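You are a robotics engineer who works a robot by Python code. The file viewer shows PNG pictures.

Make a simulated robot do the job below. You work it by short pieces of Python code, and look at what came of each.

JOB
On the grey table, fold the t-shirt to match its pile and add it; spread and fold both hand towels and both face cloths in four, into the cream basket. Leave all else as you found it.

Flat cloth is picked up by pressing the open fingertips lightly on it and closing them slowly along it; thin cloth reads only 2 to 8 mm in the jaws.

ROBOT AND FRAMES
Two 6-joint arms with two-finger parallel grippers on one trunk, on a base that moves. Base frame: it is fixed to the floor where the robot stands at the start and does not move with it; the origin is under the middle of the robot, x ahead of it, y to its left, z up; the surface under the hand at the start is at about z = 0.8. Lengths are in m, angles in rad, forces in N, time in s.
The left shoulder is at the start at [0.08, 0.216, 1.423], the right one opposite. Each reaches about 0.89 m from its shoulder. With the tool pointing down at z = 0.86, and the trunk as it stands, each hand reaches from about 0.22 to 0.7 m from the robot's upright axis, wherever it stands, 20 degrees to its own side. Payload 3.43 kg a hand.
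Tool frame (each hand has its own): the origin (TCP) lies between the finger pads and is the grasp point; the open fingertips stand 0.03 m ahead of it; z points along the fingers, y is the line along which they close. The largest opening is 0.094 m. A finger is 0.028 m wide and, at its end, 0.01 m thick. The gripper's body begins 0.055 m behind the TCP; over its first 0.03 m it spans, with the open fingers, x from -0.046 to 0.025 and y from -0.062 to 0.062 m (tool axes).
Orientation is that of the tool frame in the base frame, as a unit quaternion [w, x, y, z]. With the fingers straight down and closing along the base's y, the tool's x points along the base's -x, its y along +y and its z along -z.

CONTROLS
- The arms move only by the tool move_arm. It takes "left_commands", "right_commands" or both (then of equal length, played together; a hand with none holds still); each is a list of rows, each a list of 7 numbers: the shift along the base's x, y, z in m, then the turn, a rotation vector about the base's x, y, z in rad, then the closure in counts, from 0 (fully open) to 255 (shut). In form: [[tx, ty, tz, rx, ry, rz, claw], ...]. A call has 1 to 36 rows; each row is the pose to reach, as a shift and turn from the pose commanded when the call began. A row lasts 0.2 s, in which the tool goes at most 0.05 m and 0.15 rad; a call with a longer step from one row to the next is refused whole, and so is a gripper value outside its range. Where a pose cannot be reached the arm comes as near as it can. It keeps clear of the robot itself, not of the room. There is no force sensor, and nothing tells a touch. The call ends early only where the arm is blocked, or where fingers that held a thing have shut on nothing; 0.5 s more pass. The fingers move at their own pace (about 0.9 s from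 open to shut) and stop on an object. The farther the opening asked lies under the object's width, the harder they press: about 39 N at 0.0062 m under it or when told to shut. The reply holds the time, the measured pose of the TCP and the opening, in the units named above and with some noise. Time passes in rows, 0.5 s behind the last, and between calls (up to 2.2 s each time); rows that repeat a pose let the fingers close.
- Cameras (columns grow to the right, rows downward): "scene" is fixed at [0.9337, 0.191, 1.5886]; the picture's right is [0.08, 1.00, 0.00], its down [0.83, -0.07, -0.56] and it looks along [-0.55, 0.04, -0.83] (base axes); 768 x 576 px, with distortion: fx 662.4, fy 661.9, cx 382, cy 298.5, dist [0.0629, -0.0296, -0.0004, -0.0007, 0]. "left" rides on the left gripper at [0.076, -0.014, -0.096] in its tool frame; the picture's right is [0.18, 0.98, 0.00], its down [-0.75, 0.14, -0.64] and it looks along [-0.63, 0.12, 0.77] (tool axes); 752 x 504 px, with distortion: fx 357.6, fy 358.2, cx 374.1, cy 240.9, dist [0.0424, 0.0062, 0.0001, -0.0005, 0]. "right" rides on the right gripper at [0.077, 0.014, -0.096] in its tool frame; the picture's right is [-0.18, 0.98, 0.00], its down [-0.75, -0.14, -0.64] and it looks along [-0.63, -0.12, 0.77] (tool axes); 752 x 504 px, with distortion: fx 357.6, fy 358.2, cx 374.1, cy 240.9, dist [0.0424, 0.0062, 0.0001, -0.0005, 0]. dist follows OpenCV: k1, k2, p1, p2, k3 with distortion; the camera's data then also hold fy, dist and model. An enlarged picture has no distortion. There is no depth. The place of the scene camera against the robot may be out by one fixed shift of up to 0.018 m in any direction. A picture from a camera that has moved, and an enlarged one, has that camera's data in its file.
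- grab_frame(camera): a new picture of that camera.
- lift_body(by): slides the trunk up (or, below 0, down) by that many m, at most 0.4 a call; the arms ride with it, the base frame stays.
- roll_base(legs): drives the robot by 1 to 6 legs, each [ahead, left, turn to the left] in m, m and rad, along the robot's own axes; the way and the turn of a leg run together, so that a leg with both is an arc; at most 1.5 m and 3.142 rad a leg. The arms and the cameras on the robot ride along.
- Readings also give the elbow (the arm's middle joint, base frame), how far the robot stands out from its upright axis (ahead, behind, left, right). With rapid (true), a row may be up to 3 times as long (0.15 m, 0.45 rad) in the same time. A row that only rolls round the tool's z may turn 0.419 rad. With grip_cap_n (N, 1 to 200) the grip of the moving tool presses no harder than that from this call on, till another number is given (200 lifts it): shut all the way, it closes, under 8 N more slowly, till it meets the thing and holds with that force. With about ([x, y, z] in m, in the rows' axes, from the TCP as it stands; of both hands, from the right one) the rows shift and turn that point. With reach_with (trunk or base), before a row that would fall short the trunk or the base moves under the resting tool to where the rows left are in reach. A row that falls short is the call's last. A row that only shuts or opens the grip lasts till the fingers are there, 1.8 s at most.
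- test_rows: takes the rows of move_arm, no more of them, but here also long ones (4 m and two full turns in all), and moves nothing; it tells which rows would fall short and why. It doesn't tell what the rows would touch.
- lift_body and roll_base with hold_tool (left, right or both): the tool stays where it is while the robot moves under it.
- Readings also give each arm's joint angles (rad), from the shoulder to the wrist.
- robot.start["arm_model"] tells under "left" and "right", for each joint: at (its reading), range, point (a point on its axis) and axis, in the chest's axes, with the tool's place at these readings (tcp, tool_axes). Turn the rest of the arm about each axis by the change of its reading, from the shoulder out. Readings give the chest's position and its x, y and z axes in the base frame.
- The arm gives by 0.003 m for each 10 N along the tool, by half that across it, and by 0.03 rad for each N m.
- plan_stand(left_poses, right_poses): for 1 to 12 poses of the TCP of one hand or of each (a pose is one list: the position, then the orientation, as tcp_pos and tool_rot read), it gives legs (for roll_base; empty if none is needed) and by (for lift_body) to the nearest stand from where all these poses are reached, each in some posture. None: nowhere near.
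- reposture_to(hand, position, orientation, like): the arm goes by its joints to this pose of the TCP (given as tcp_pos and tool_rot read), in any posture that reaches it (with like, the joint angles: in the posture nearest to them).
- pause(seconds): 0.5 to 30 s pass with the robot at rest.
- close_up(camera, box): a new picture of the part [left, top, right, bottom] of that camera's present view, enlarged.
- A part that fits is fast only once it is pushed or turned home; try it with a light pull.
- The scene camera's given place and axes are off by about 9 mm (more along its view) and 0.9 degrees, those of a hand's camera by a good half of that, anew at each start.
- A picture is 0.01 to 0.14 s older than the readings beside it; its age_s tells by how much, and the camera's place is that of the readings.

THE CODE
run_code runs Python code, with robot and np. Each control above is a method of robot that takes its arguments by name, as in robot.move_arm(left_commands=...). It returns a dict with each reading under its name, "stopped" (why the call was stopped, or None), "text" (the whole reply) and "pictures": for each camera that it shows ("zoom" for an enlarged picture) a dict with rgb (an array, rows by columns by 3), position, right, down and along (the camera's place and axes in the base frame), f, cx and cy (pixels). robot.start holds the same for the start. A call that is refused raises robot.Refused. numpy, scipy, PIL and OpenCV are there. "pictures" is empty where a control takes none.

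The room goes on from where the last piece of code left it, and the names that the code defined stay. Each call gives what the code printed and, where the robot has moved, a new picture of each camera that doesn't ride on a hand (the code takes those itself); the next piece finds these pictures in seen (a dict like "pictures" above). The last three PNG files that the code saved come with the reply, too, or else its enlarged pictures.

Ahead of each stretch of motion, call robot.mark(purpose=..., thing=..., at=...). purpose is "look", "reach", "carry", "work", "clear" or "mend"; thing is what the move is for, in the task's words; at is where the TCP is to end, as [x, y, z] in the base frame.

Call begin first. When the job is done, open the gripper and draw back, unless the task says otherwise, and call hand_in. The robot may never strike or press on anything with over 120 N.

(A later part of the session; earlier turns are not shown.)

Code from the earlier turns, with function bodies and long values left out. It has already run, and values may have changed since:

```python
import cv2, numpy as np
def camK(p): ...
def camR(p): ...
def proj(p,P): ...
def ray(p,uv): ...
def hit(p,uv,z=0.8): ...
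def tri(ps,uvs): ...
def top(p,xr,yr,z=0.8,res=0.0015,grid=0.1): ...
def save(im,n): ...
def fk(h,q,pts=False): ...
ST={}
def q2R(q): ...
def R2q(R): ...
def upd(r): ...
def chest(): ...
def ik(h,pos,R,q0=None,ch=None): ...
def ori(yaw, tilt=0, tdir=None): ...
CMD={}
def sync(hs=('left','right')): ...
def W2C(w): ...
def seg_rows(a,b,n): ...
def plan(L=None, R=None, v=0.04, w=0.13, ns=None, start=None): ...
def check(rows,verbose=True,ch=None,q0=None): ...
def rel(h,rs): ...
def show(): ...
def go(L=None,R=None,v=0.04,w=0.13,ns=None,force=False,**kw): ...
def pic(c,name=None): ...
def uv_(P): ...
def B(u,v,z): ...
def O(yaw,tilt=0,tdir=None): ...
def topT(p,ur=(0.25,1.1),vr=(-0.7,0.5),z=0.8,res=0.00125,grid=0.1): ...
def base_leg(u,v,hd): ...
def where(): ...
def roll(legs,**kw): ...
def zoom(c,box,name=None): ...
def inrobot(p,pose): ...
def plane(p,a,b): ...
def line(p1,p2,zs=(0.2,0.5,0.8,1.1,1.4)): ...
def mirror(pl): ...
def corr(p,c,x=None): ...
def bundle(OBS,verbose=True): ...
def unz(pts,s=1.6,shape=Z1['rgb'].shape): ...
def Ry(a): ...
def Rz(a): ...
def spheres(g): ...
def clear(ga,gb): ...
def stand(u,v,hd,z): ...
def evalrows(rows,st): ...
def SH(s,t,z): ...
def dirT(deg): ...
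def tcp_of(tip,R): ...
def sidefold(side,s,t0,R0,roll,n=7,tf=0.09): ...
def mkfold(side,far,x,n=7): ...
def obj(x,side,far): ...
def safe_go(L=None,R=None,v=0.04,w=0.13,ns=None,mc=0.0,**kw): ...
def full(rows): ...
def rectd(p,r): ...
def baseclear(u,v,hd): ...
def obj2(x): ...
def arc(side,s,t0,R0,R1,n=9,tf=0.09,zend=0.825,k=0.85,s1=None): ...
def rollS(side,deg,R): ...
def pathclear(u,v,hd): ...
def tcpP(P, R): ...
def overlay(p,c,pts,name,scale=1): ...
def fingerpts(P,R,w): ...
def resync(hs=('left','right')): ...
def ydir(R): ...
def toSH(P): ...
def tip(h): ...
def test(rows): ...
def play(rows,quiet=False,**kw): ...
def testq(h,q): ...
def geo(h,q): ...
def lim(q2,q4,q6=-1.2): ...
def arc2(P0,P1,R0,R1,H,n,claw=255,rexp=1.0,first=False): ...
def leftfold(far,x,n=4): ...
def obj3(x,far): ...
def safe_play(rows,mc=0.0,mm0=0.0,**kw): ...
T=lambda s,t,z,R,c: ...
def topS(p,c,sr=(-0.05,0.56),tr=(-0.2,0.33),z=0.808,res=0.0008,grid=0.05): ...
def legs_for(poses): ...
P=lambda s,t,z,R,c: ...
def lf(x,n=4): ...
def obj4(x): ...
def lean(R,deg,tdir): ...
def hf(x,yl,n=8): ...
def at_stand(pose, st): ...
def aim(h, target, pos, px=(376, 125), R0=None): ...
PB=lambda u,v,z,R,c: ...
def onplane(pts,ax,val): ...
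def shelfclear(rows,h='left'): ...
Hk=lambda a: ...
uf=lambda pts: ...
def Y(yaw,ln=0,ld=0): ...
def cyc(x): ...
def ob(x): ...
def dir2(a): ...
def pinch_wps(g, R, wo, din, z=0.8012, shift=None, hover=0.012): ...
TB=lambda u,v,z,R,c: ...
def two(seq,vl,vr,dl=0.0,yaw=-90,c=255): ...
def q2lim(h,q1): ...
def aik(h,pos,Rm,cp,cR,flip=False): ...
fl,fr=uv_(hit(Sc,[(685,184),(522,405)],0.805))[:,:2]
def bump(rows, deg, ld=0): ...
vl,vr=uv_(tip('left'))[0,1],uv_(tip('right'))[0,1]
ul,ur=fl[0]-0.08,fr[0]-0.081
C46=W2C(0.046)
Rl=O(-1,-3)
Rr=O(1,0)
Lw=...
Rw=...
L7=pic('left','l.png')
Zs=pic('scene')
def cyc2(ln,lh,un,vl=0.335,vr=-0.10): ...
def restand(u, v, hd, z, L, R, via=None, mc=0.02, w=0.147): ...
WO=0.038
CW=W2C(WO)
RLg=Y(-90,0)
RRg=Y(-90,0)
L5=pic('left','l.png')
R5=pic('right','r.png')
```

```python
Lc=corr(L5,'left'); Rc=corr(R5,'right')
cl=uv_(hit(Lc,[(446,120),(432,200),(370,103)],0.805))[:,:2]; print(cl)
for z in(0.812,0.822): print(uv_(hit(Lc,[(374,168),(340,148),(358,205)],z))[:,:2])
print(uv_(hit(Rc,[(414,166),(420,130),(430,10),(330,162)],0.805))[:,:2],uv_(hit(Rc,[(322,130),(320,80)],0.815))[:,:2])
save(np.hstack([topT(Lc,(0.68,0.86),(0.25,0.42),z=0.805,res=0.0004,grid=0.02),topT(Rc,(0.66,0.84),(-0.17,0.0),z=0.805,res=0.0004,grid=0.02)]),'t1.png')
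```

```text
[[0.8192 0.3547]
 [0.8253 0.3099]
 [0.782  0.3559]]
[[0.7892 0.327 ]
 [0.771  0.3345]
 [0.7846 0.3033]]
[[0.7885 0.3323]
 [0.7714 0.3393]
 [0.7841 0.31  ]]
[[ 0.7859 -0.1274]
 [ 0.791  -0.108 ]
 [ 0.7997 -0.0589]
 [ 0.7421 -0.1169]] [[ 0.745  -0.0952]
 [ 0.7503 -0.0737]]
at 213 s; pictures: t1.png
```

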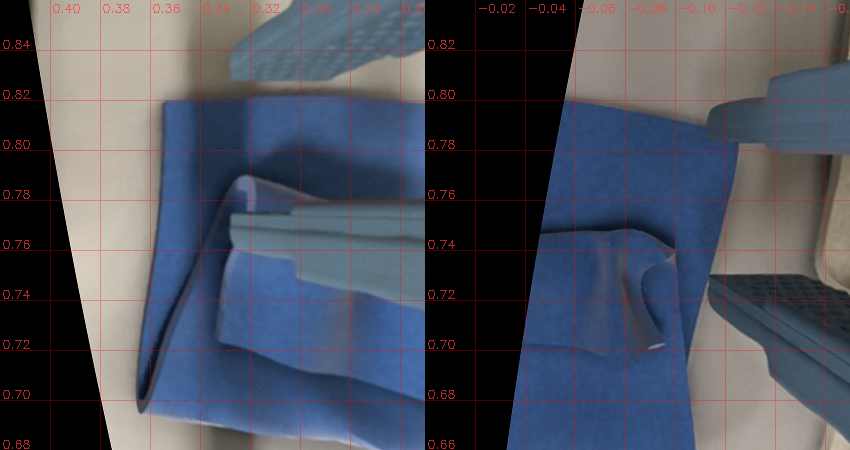

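```python
def pinch_wps(g,R,wo,din,z=0.8025,hover=0.012,f=0.85):
    c=W2C(wo); s=(wo-0.005)/2*f; g2=np.array(g)+dir2(din)*s; c1=c+(255-c)/7
    return [PB(*g,z+hover,R,c),PB(*g,z,R,c),(None,None,c1),PB(*(np.array(g)+dir2(din)*s*0.85),z,R,255),PB(*g2,z,R,255)]
PV=dict(v=[0.025,0.005,1,1,1],ns=[0,0,1,6,2])
WO=0.040
gl=np.array([0.820,0.3475])+dir2(180)*(0.005+WO/2); RRg=Y(-101,0)
gr=np.array([0.7865,-0.1272])+dir2(169)*(0.005+WO/2)+dir2(79)*0.010
safe_go(pinch_wps(gl,RLg,WO,180),pinch_wps(gr,RRg,WO,169),mc=0.02,**PV)
L7=pic('left','l.png'); R7=pic('right','r.png')
```

```text
margin 0.27 clear 0.298 rows 14 every row is in reach
  left [0.3069 0.7984 0.837 ] err [0.001  0.001  0.0045] w 0.0 q [0.037, 0.709, 0.0, 0.89, 0.003, -1.597, -1.604]
  right [0.6085 0.4522 0.8353] err [0.0011 0.     0.0028] w 0.0051 q [0.01, 0.585, 0.0, 1.105, 0.002, -1.689, 1.756]
  t 217.0 chest [0.0057, 0.1621, 1.3203] base [0.0073, 0.1641, 0.786]
at 217 s; pictures: scene, l.png, r.png
```

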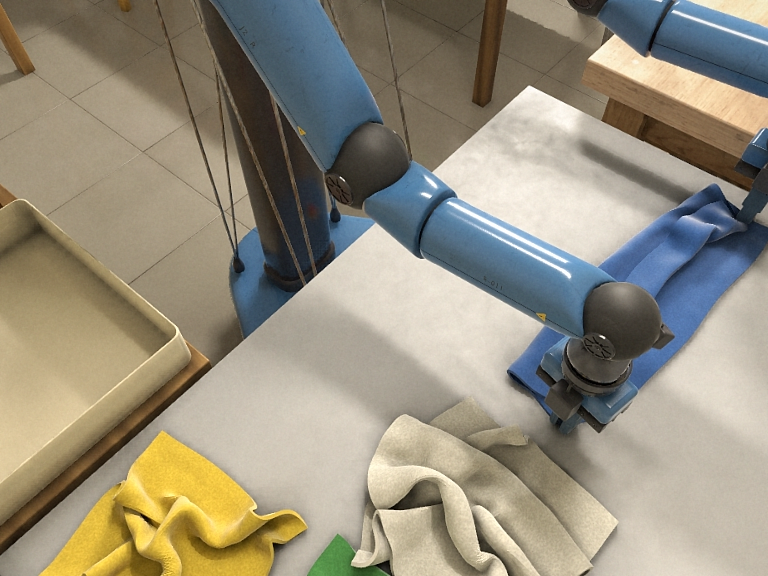

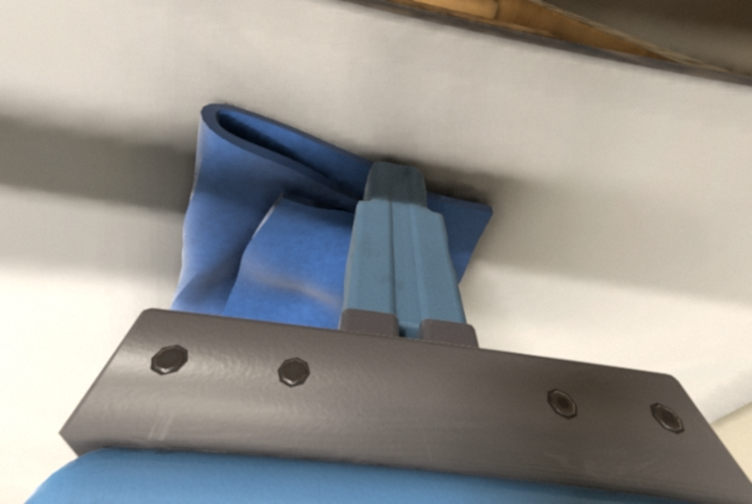

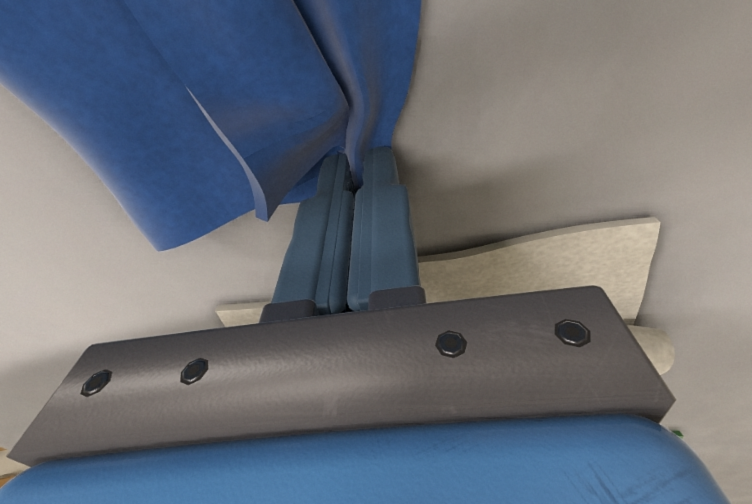

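```python
cl=uv_(hit(corr(L7,'left'),[(492,207),(440,197)],0.805))[:,:2]; print(cl)
WO=0.042; RLg=Y(-90,-5); CW=W2C(WO)
gl=np.array([cl[0,0],cl[0,1]-0.006])+dir2(180)*(0.007+WO/2)
tl=uv_(tip('left'))[0]
safe_go([PB(tl[0],tl[1],0.822,Y(-90,-2),W2C(0.015)),PB(*gl,0.822,RLg,CW)]+pinch_wps(gl,RLg,WO,180,z=0.8025),mc=0.02,v=[0.02,0.02,0.025,0.005,1,1,1],ns=[0,3,0,0,1,6,2])
L7=pic('left','l.png')
```

```text
[[0.8257 0.3481]
 [0.8027 0.3488]]
margin -0.03 clear 0.300 rows 17 every row is in reach
  left [0.3141 0.7979 0.8372] err [0.0012 0.0012 0.0048] w 0.007 q [0.03, 0.822, 0.0, 0.675, 0.007, -1.581, -1.595]
  right [0.6081 0.4518 0.8353] err [ 0.0007 -0.0004  0.0028] w 0.0051 q [0.01, 0.585, 0.0, 1.105, 0.002, -1.691, 1.754]
  t 221.3 chest [0.0054, 0.162, 1.3202] base [0.0073, 0.1641, 0.786]
at 221 s; pictures: scene, l.png
```

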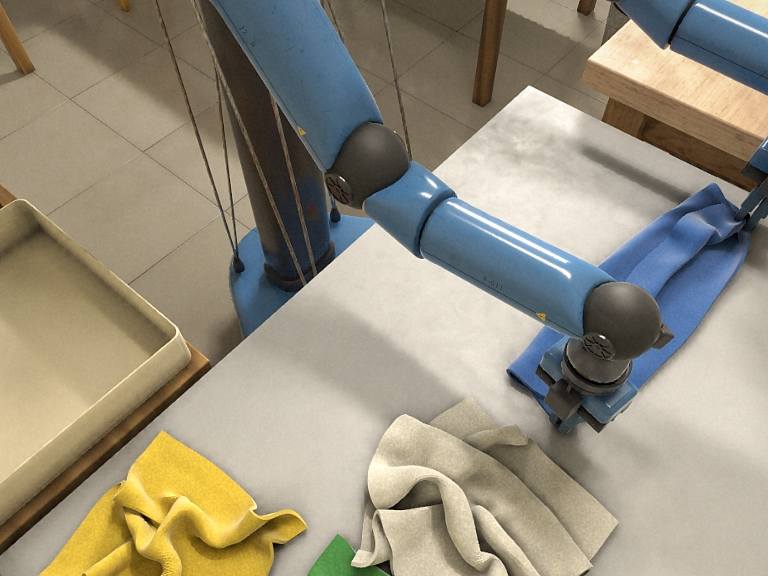

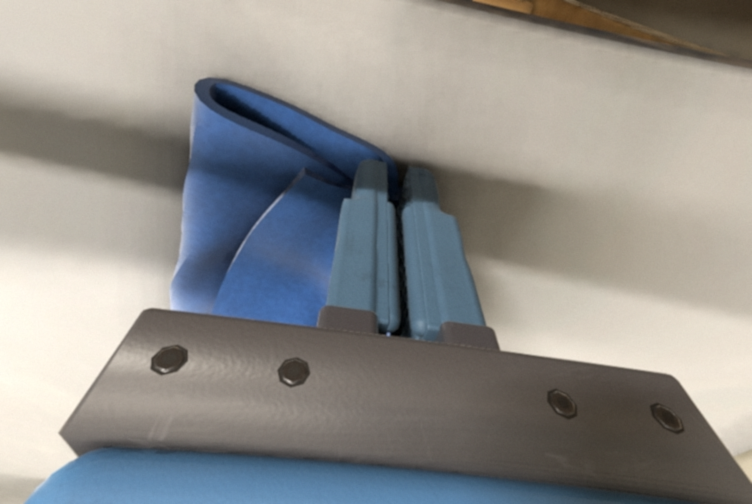

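```python
Lw=[TB(0.785,0.340,0.86,Y(-90,3),255),TB(0.78,0.338,0.97,Y(-90,24),255),TB(0.81,0.337,1.09,Y(-90,41),255)]
Rw=[TB(0.755,-0.108,0.86,Y(-97,5),255),TB(0.77,-0.105,0.97,Y(-92,24),255),TB(0.81,-0.105,1.093,Y(-90,41),255)]
robot.mark(purpose='work',thing='blue hand towel, spread',at=list(Lw[-1][0]))
safe_go(Lw,Rw,v=[0.016,0.03,0.03],mc=0.02)
L7=pic('left','l.png'); R7=pic('right','r.png')
```

```text
margin 0.19 clear 0.288 rows 13 every row is in reach
  left [0.3204 0.7969 1.1114] err [-0.0001 -0.0002 -0.0012] w 0.0047 q [0.023, 0.585, 0.0, 1.895, 0.016, -1.763, -1.585]
  right [0.6335 0.4846 1.1145] err [ 0.0004  0.     -0.0011] w 0.0051 q [0.0, 0.593, 0.0, 1.894, -0.003, -1.773, 1.574]
  t 224.6 chest [0.0068, 0.1635, 1.3202] base [0.0073, 0.164, 0.786]
at 225 s; pictures: scene, l.png, r.png
```

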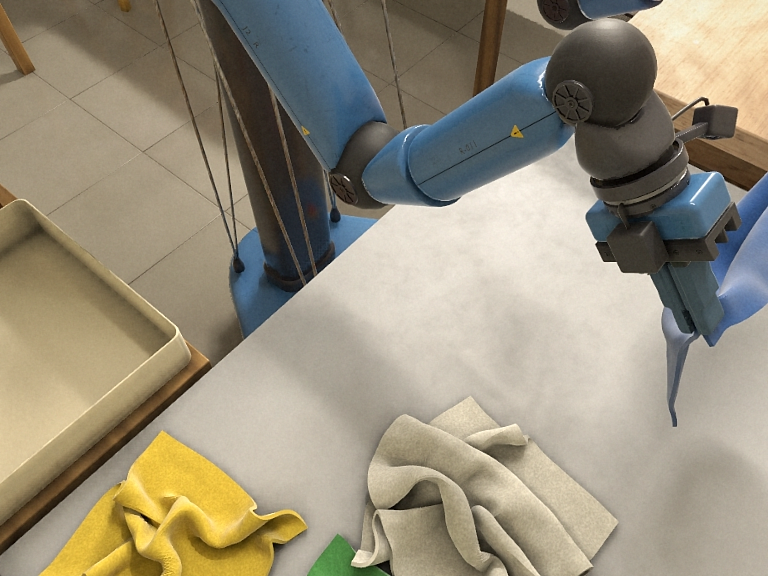

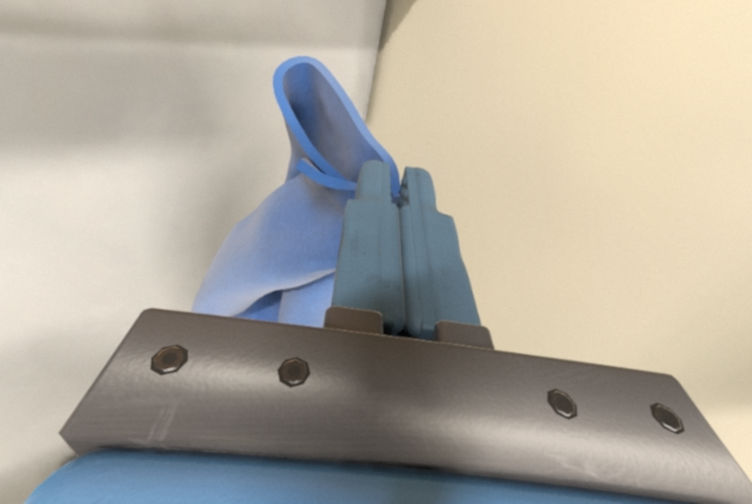

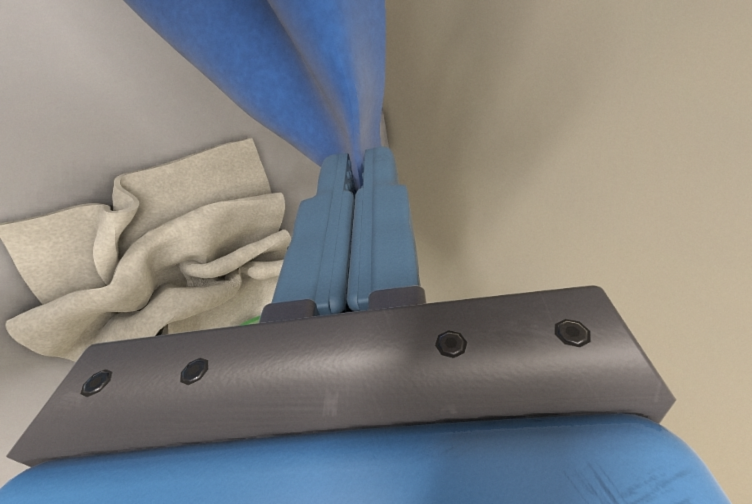

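```python
Z=zoom('left',[250,40,470,240],'z1.png')
Z=zoom('left',[330,140,440,230],'z2.png')
Z=zoom('scene',[620,130,768,440],'z3.png')
```

```text
at 226 s; pictures: z1.png, z2.png, z3.png
```

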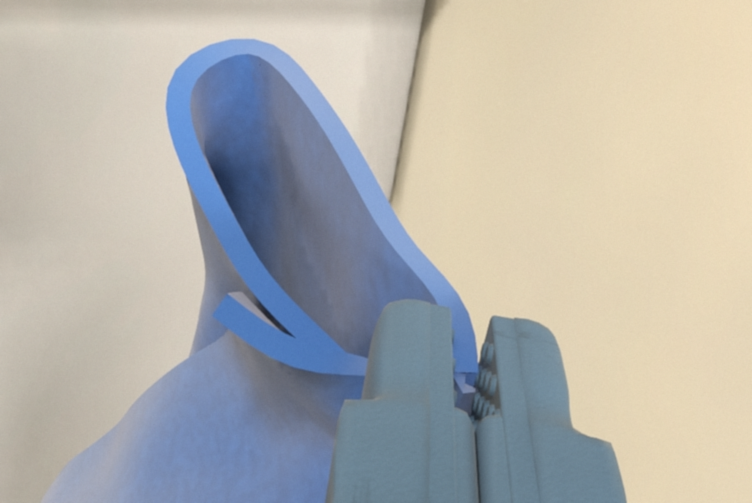

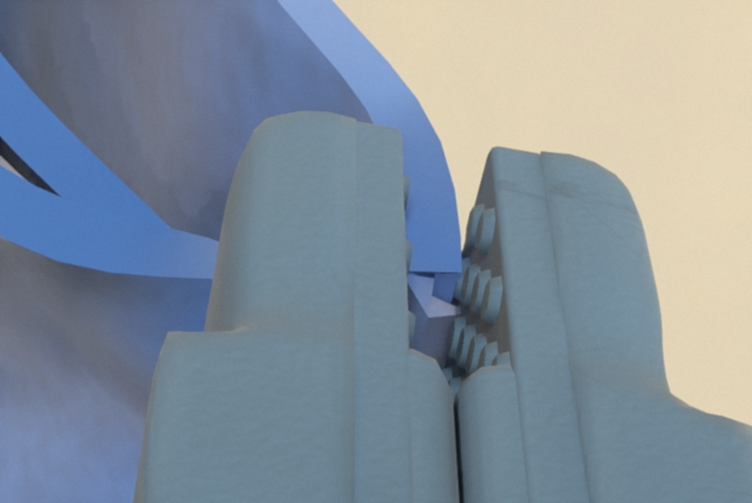

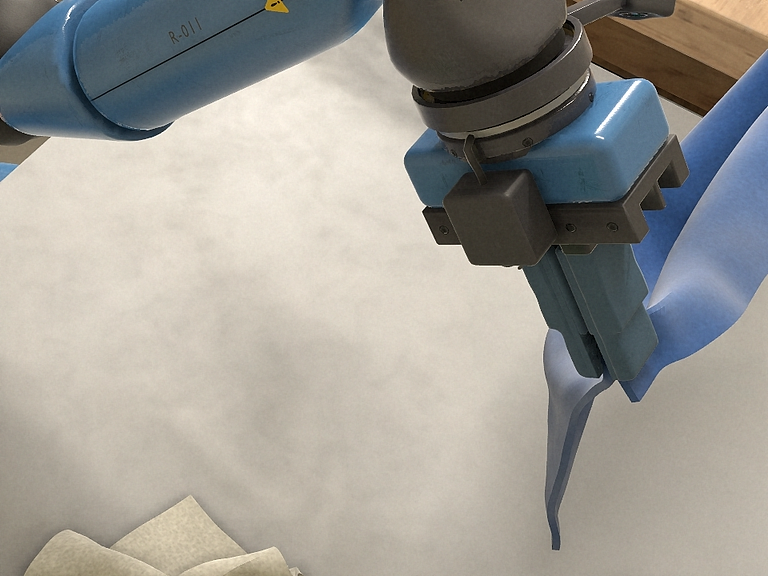

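```python
Lw=[TB(0.67,0.337,1.05,Y(-90,50),255),TB(0.665,0.337,0.97,Y(-90,38),255),TB(0.71,0.338,0.90,Y(-90,20),255),TB(0.775,0.338,0.825,Y(-90,3),255),TB(0.785,0.338,0.812,Y(-90,0),255),TB(0.797,0.338,0.814,Y(-90,0),W2C(0.04)),TB(0.80,0.342,0.855,Y(-90,0),W2C(0.04))]
Rw=[TB(0.64,-0.105,1.075,Y(-90,55),255),TB(0.665,-0.103,1.01,Y(-90,44),255),TB(0.72,-0.10,0.93,Y(-90,25),255),TB(0.785,-0.098,0.85,Y(-90,8),255),TB(0.79,-0.098,0.83,Y(-90,5),255),None,None]
robot.mark(purpose='mend',thing='blue hand towel, left corner',at=list(Lw[4][0]))
safe_go(Lw,Rw,v=[0.035,0.035,0.03,0.028,0.012,0.01,0.025],ns=[0,0,0,0,0,3,0],mc=0.02)
L7=pic('left','l.png'); Z=zoom('scene',[480,150,768,460],'z3.png')
```

```text
margin 0.01 clear 0.283 rows 24 every row is in reach
  left [0.3234 0.8073 0.8847] err [-0.0005 -0.0002 -0.0003] w 0.0406 q [0.026, 0.777, 0.0, 0.918, 0.002, -1.693, -1.599]
  right [0.6261 0.487  0.8591] err [ 0.     -0.0005 -0.0008] w 0.0051 q [-0.01, 0.654, 0.0, 1.059, -0.002, -1.627, 1.585]
  t 231.2 chest [0.0065, 0.1631, 1.3202] base [0.0073, 0.164, 0.786]
at 231 s; pictures: scene, l.png, z3.png
```

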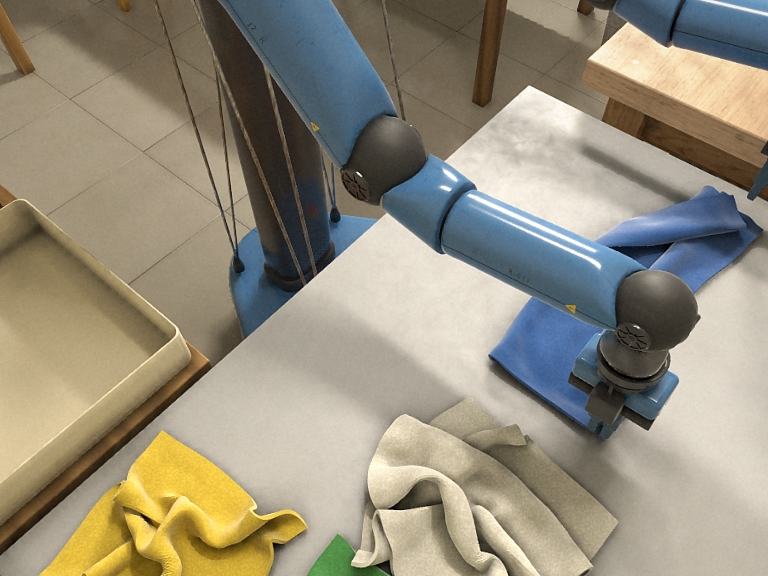

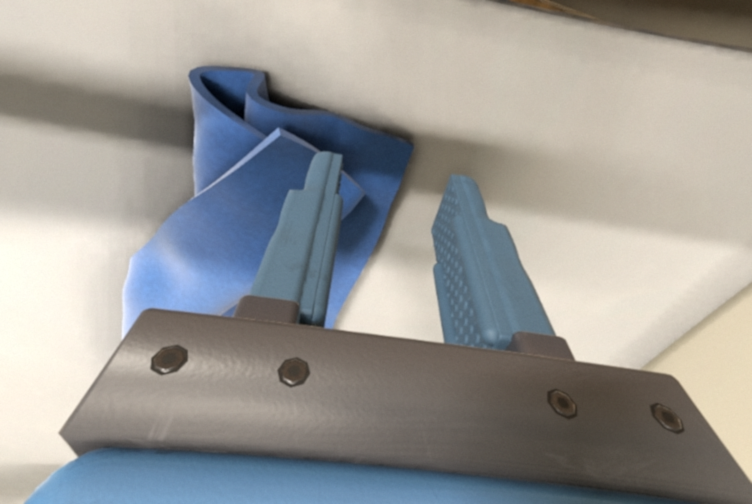

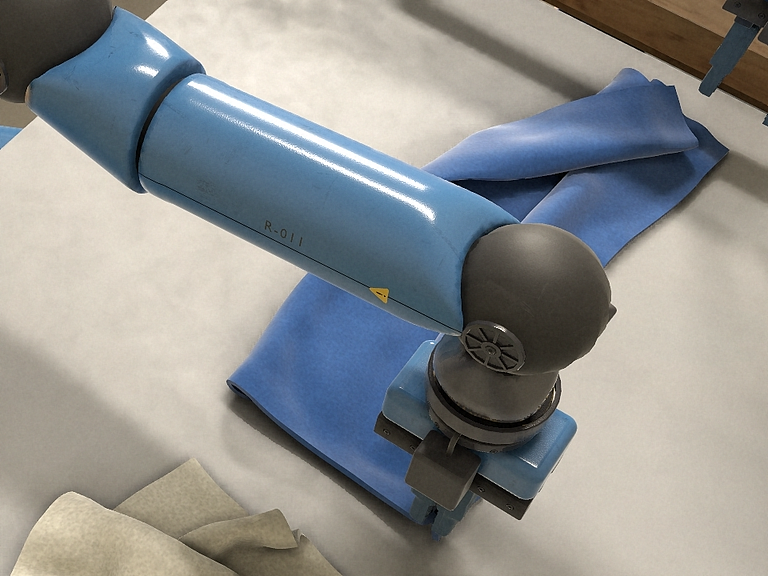

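```python
Z=zoom('left',[180,50,460,237],'z1.png'); Lc=corr(Z,'left')
save(topT(Lc,(0.68,0.86),(0.24,0.42),z=0.806,res=0.0003,grid=0.02),'t1.png')
```

```text
at 231 s; pictures: z1.png, t1.png
```

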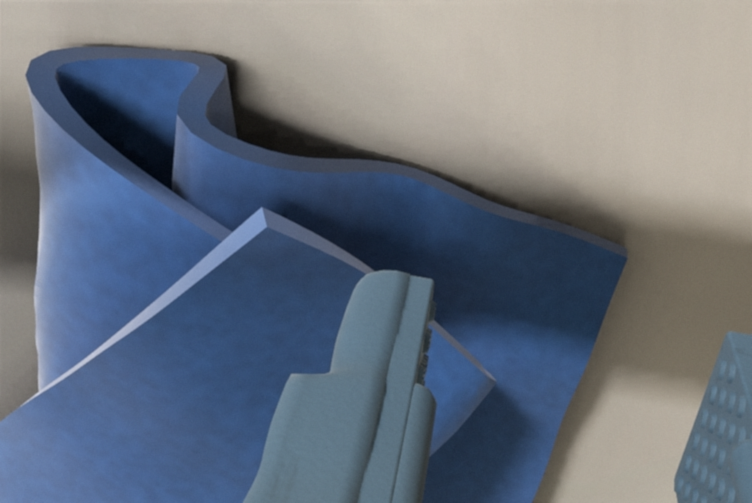

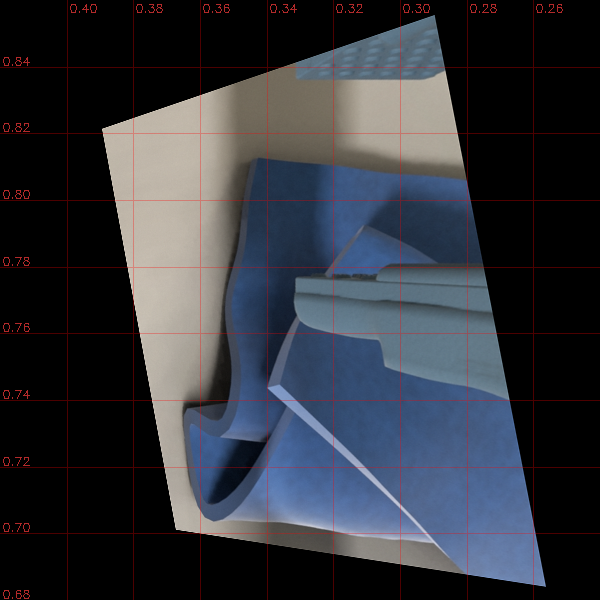

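```python
Rs=lean(O(-72),-4,18); po=np.array([0.8035,0.3405])
def shove(w,z): 
    g=po+dir2(198)*(w/2+0.005); return PB(*g,z+(w/2+0.005)*np.sin(np.radians(4)),Rs,W2C(w))
Lw=[shove(0,0.825),shove(0,0.812),shove(0,0.8025),shove(0.012,0.8025),shove(0.08,0.8025),shove(0.085,0.8025),shove(0.085,0.83),PB(0.79,0.34,0.855,Y(-90,0),W2C(0.044))]
safe_go(Lw,v=[0.02,0.015,0.005,1,1,1,0.02,0.02],ns=[4,0,0,1,7,1,0,2],mc=0.02)
L7=pic('left','l.png'); Lc=corr(L7,'left')
save(topT(Lc,(0.66,0.86),(0.22,0.42),z=0.806,res=0.0003,grid=0.02),'t1.png')
```

```text
margin 0.10 clear 0.272 rows 21 every row is in reach
  left [0.3178 0.7989 0.8839] err [-0.0004 -0.0001 -0.0011] w 0.0441 q [0.023, 0.735, 0.0, 0.991, 0.0, -1.73, -1.597]
  right [0.6263 0.4872 0.8589] err [ 0.0002 -0.0003 -0.001 ] w 0.0051 q [-0.01, 0.654, 0.0, 1.059, -0.002, -1.627, 1.585]
  t 235.9 chest [0.0067, 0.1635, 1.3202] base [0.0073, 0.164, 0.786]
at 236 s; pictures: scene, l.png, t1.png
```

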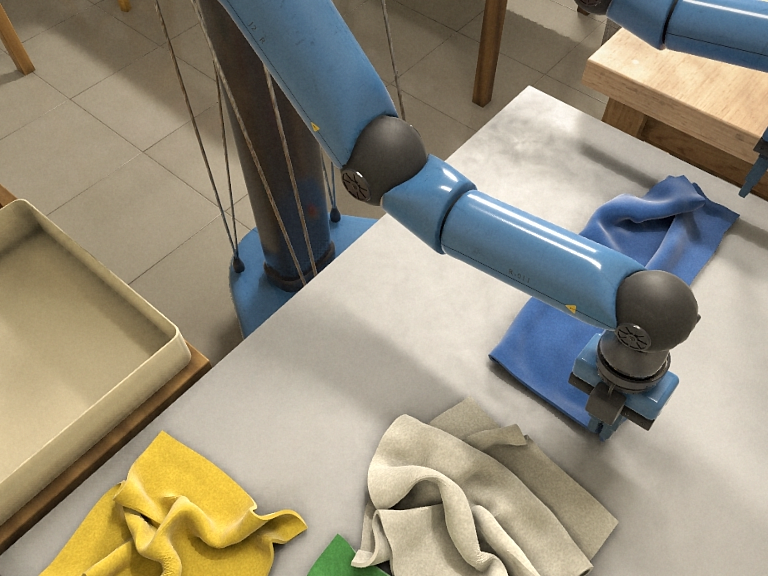

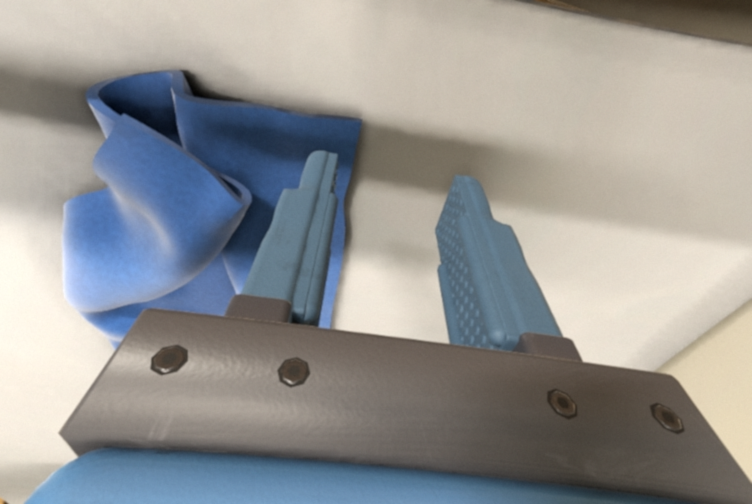

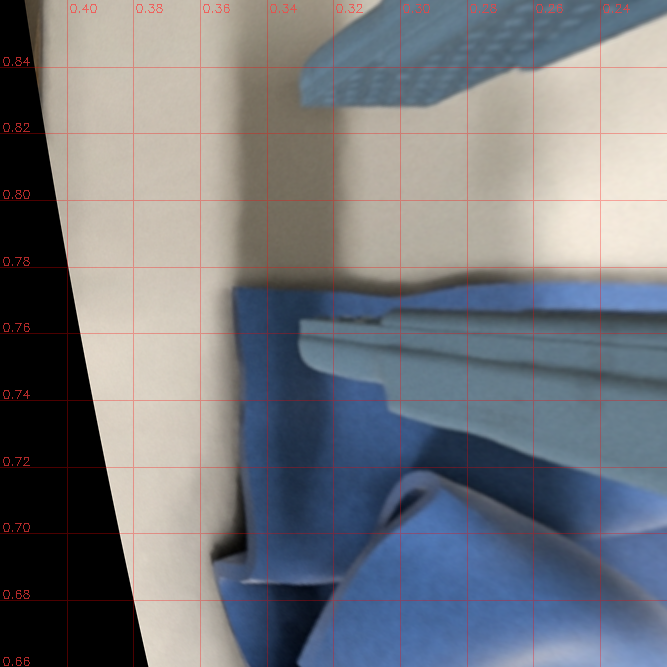

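```python
WO=0.040; RLg=Y(-90,0)
gl=np.array([0.7735,0.3355])+dir2(180)*(0.005+WO/2)
safe_go(pinch_wps(gl,RLg,WO,180),mc=0.02,**PV)
L7=pic('left','l0.png')
if ST['left_width']>0.003:
    Lw=[TB(0.745,0.337,0.86,Y(-90,5),255),TB(0.77,0.337,0.97,Y(-90,25),255),TB(0.82,0.337,1.09,Y(-90,41),255)]
    Rw=[TB(0.77,-0.098,0.865,Y(-90,8),255),TB(0.78,-0.102,0.97,Y(-90,25),255),TB(0.82,-0.105,1.09,Y(-90,41),255)]
    robot.mark(purpose='work',thing='blue hand towel, spread',at=list(Lw[-1][0]))
    safe_go(Lw,Rw,v=[0.016,0.03,0.03],mc=0.02)
    L7=pic('left','l.png'); R7=pic('right','r.png')
```

```text
margin 0.28 clear 0.281 rows 15 every row is in reach
  left [0.2825 0.7564 0.8341] err [0.001  0.0004 0.0016] w 0.0051 q [0.017, 0.527, 0.0, 1.203, 0.002, -1.723, -1.59]
  right [0.6262 0.4868 0.8591] err [ 0.0001 -0.0007 -0.0008] w 0.0051 q [-0.01, 0.654, 0.0, 1.059, -0.002, -1.627, 1.585]
  t 239.9 chest [0.0065, 0.1628, 1.3202] base [0.0073, 0.164, 0.786]
margin 0.18 clear 0.281 rows 13 every row is in reach
  left [0.3276 0.8041 1.1116] err [-0.     -0.0001 -0.001 ] w 0.0051 q [0.024, 0.604, 0.0, 1.855, 0.023, -1.74, -1.587]
  right [0.6402 0.4916 1.1118] err [ 0.     -0.0001 -0.0008] w 0.0047 q [0.0, 0.606, 0.0, 1.855, -0.003, -1.744, 1.571]
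  t 243.3 chest [0.0066, 0.1634, 1.3202] base [0.0073, 0.164, 0.786]
at 244 s; pictures: scene, l0.png, l.png, r.png
```

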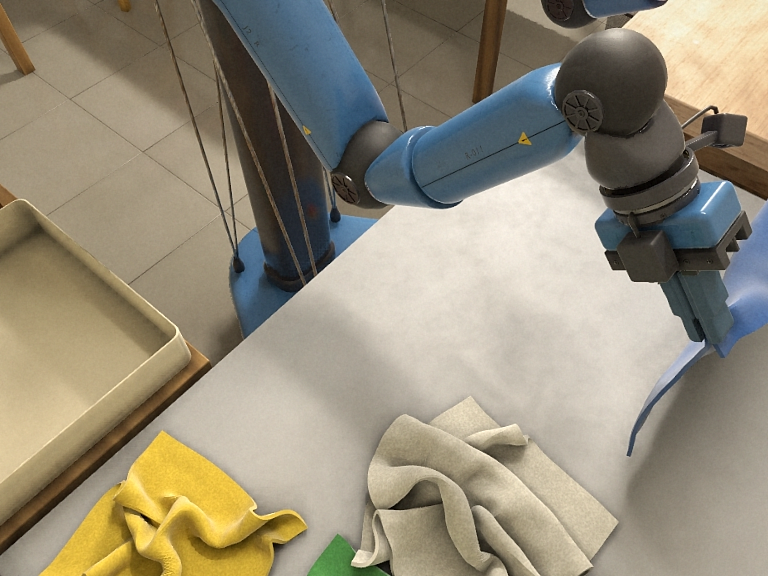

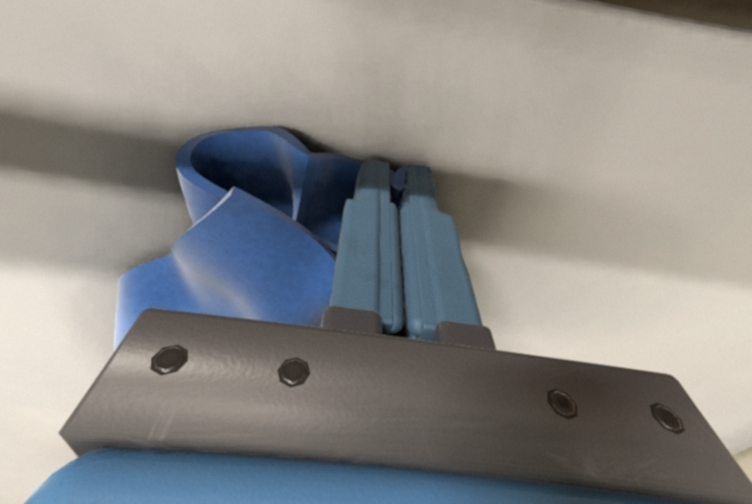

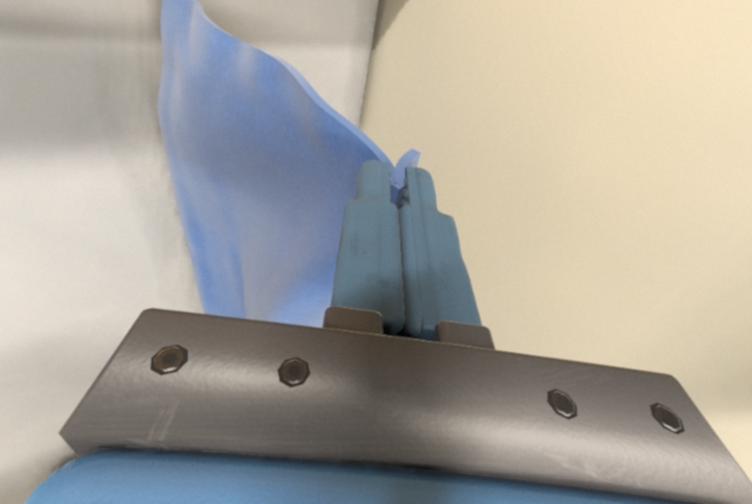

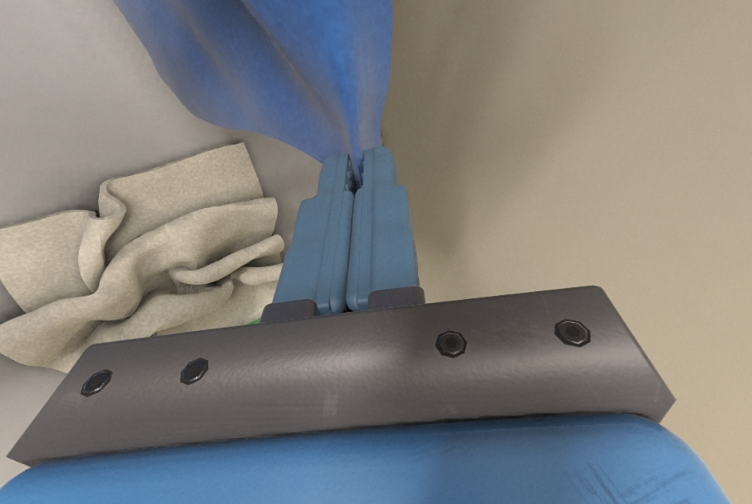

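```python
import inspect
print(PV)
show()
```

```text
{'v': [0.025, 0.005, 1, 1, 1], 'ns': [0, 0, 1, 6, 2]}
  left [0.3276 0.8041 1.1116] err [-0.     -0.0001 -0.001 ] w 0.0051 q [0.024, 0.604, 0.0, 1.855, 0.023, -1.74, -1.587]
  right [0.6402 0.4916 1.1118] err [ 0.     -0.0001 -0.0008] w 0.0047 q [0.0, 0.606, 0.0, 1.855, -0.003, -1.744, 1.571]
  t 243.3 chest [0.0066, 0.1634, 1.3202] base [0.0073, 0.164, 0.786]
at 244 s; pictures: none, as the robot has not moved
```

```python
p=pic('scene','s.png'); pc=corr(p,'scene')
im=topT(pc,(0.25,1.1),(-0.7,0.5),0.805); print(type(im))
save(im,'t.png')
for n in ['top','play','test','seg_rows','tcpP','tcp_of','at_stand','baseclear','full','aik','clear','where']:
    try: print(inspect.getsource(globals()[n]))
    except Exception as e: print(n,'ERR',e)
```

```text
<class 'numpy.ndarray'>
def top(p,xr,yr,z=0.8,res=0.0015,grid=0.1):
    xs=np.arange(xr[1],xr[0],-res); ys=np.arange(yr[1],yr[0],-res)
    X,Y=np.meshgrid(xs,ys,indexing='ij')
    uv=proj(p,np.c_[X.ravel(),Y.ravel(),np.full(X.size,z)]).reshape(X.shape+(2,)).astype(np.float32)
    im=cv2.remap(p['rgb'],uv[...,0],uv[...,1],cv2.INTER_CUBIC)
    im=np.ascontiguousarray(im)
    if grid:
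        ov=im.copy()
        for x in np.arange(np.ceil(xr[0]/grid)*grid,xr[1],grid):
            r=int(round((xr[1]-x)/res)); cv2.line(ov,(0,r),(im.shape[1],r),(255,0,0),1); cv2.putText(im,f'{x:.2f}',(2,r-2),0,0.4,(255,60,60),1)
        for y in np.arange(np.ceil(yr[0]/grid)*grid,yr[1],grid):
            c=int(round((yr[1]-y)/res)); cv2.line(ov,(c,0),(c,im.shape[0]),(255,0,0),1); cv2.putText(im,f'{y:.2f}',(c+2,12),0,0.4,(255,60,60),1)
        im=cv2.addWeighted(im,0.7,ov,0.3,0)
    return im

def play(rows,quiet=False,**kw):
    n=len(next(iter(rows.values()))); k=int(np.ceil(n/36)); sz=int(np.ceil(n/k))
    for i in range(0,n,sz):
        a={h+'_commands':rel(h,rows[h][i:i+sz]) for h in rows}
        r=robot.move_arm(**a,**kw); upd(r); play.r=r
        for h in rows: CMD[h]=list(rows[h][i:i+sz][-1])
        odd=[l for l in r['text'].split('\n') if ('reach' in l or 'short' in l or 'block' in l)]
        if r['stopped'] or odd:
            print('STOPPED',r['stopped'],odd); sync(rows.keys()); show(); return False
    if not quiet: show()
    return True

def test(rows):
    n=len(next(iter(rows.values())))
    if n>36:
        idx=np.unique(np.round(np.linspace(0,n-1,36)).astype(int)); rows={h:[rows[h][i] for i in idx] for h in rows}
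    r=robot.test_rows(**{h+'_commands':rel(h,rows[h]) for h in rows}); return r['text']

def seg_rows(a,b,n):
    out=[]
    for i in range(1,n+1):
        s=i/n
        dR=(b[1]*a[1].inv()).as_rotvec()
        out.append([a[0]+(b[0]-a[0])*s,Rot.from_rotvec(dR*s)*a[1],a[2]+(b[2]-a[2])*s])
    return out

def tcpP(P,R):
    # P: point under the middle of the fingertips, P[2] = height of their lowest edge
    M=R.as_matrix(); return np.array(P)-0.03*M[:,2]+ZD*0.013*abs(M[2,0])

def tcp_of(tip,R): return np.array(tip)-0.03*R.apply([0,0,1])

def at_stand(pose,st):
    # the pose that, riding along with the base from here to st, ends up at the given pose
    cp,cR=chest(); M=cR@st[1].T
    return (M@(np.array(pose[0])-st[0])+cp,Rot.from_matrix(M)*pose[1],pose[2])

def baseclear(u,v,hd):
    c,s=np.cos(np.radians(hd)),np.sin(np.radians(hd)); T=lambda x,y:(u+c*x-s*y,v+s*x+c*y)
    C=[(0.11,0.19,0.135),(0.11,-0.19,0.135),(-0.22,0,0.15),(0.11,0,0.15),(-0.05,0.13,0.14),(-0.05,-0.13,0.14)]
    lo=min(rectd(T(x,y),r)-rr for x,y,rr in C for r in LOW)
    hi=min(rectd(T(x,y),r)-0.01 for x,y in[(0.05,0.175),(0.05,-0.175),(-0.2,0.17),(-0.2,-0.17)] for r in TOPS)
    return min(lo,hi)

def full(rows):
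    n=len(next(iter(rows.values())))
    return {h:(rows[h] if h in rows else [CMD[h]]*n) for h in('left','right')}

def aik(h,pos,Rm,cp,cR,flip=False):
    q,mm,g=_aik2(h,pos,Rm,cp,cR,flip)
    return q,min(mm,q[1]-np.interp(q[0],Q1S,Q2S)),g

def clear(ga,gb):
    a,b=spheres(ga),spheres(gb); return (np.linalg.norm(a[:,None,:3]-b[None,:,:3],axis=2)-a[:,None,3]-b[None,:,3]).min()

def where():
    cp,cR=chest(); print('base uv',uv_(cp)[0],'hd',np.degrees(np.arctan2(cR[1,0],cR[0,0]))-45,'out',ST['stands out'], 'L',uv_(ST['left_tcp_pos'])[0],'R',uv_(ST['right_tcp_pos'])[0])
at 245 s; pictures: s.png, t.png
```

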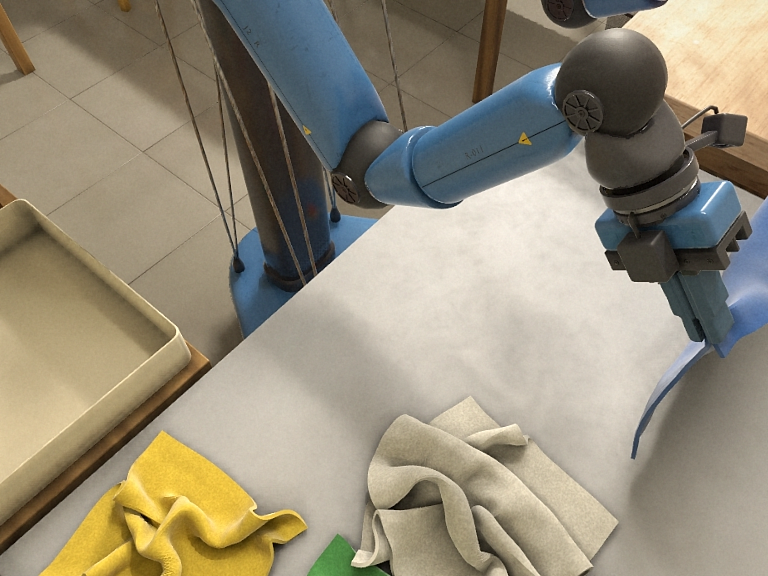

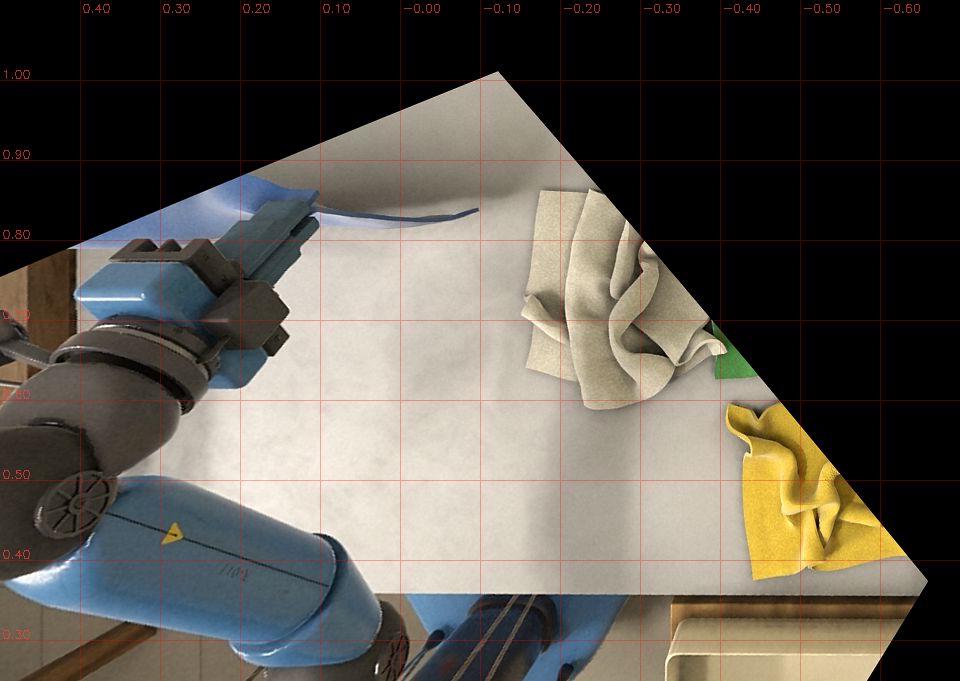

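```python
pl=pic('left','l.png'); pr=pic('right','r.png'); z=zoom('scene',(600,230,768,480),'z.png')
print(uv_(tip('left')),uv_(tip('right')))
print(CMD['left'][1].as_matrix().round(2))
```

```text
[[0.82  0.337 1.09 ]] [[ 0.82  -0.105  1.09 ]]
[[-0.71  0.53  0.46]
 [ 0.71  0.53  0.46]
 [ 0.    0.66 -0.75]]
at 245 s; pictures: l.png, r.png, z.png
```

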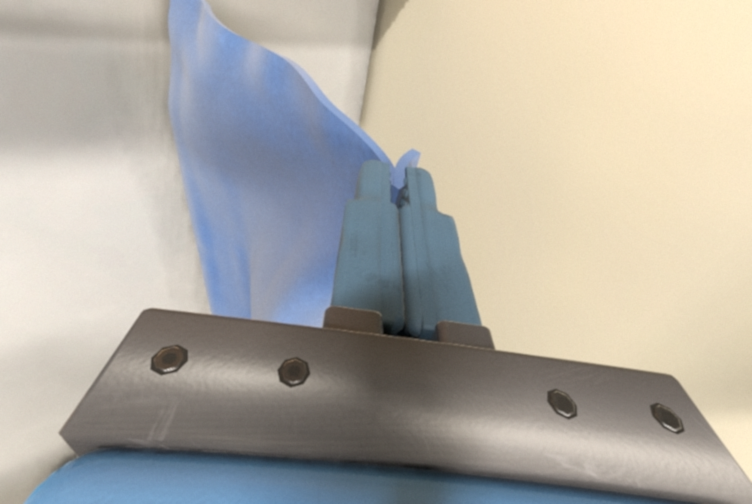

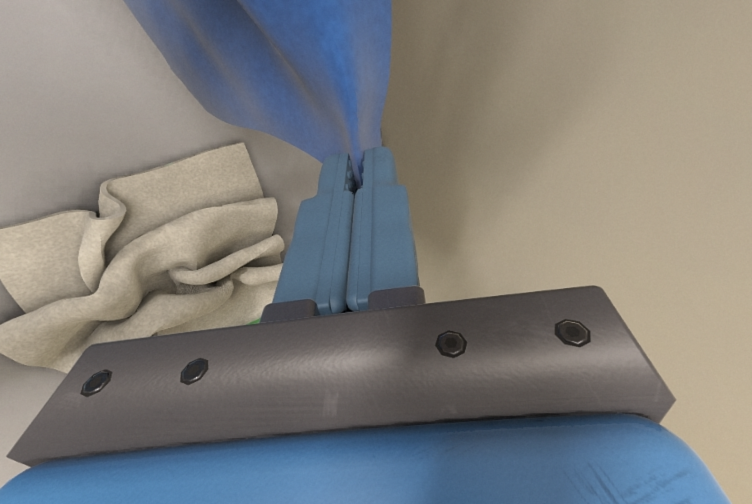

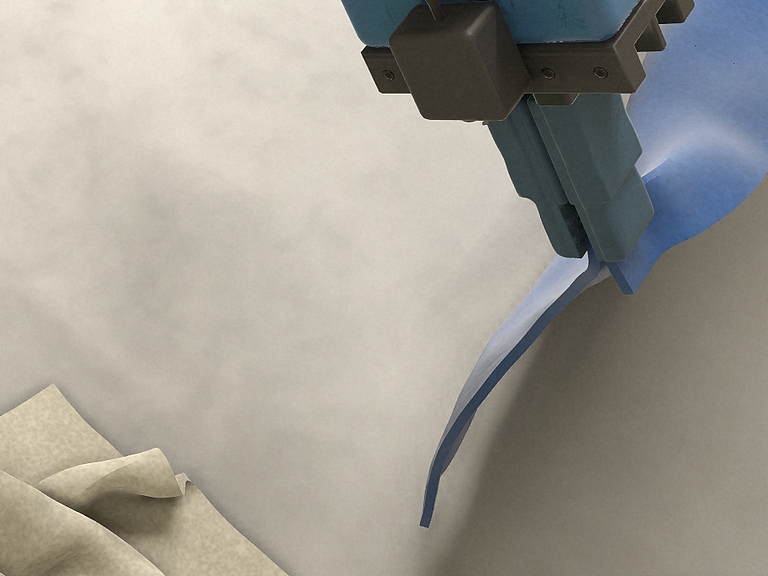

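```python
robot.mark(purpose='work',thing='blue hand towel',at=tcp_of(B(0.625,0.116,0.88),Y(-90,35)).tolist())
seq=[(0.80,1.055,41,0),(0.72,0.975,38,0),(0.625,0.88,35,0)]
L,R=two(seq,0.337,-0.105)
safe_go(L=L,R=R,v=0.022)
p=pic('scene','s.png'); pc=corr(p,'scene'); save(topT(pc,(0.45,1.0),(-0.25,0.45),0.805,res=0.0008),'t.png')
pl=pic('left','l.png'); pr=pic('right','r.png')
save(np.vstack([pl['rgb'],pr['rgb']]),'l.png')
import os; os.remove('r.png')
```

```text
margin 0.28 clear 0.287 rows 15 every row is in reach
  left [0.1909 0.668  0.9037] err [-0.0006 -0.0001 -0.0009] w 0.0051 q [0.04, -0.122, 0.0, 2.178, 0.026, -1.445, -1.609]
  right [0.5035 0.3544 0.9039] err [-0.0005 -0.0011 -0.0007] w 0.0047 q [0.003, -0.124, 0.0, 2.182, 0.003, -1.447, 1.571]
  t 248.7 chest [0.0061, 0.1627, 1.3203] base [0.0073, 0.164, 0.786]
at 249 s; pictures: scene, s.png, t.png, l.png
```

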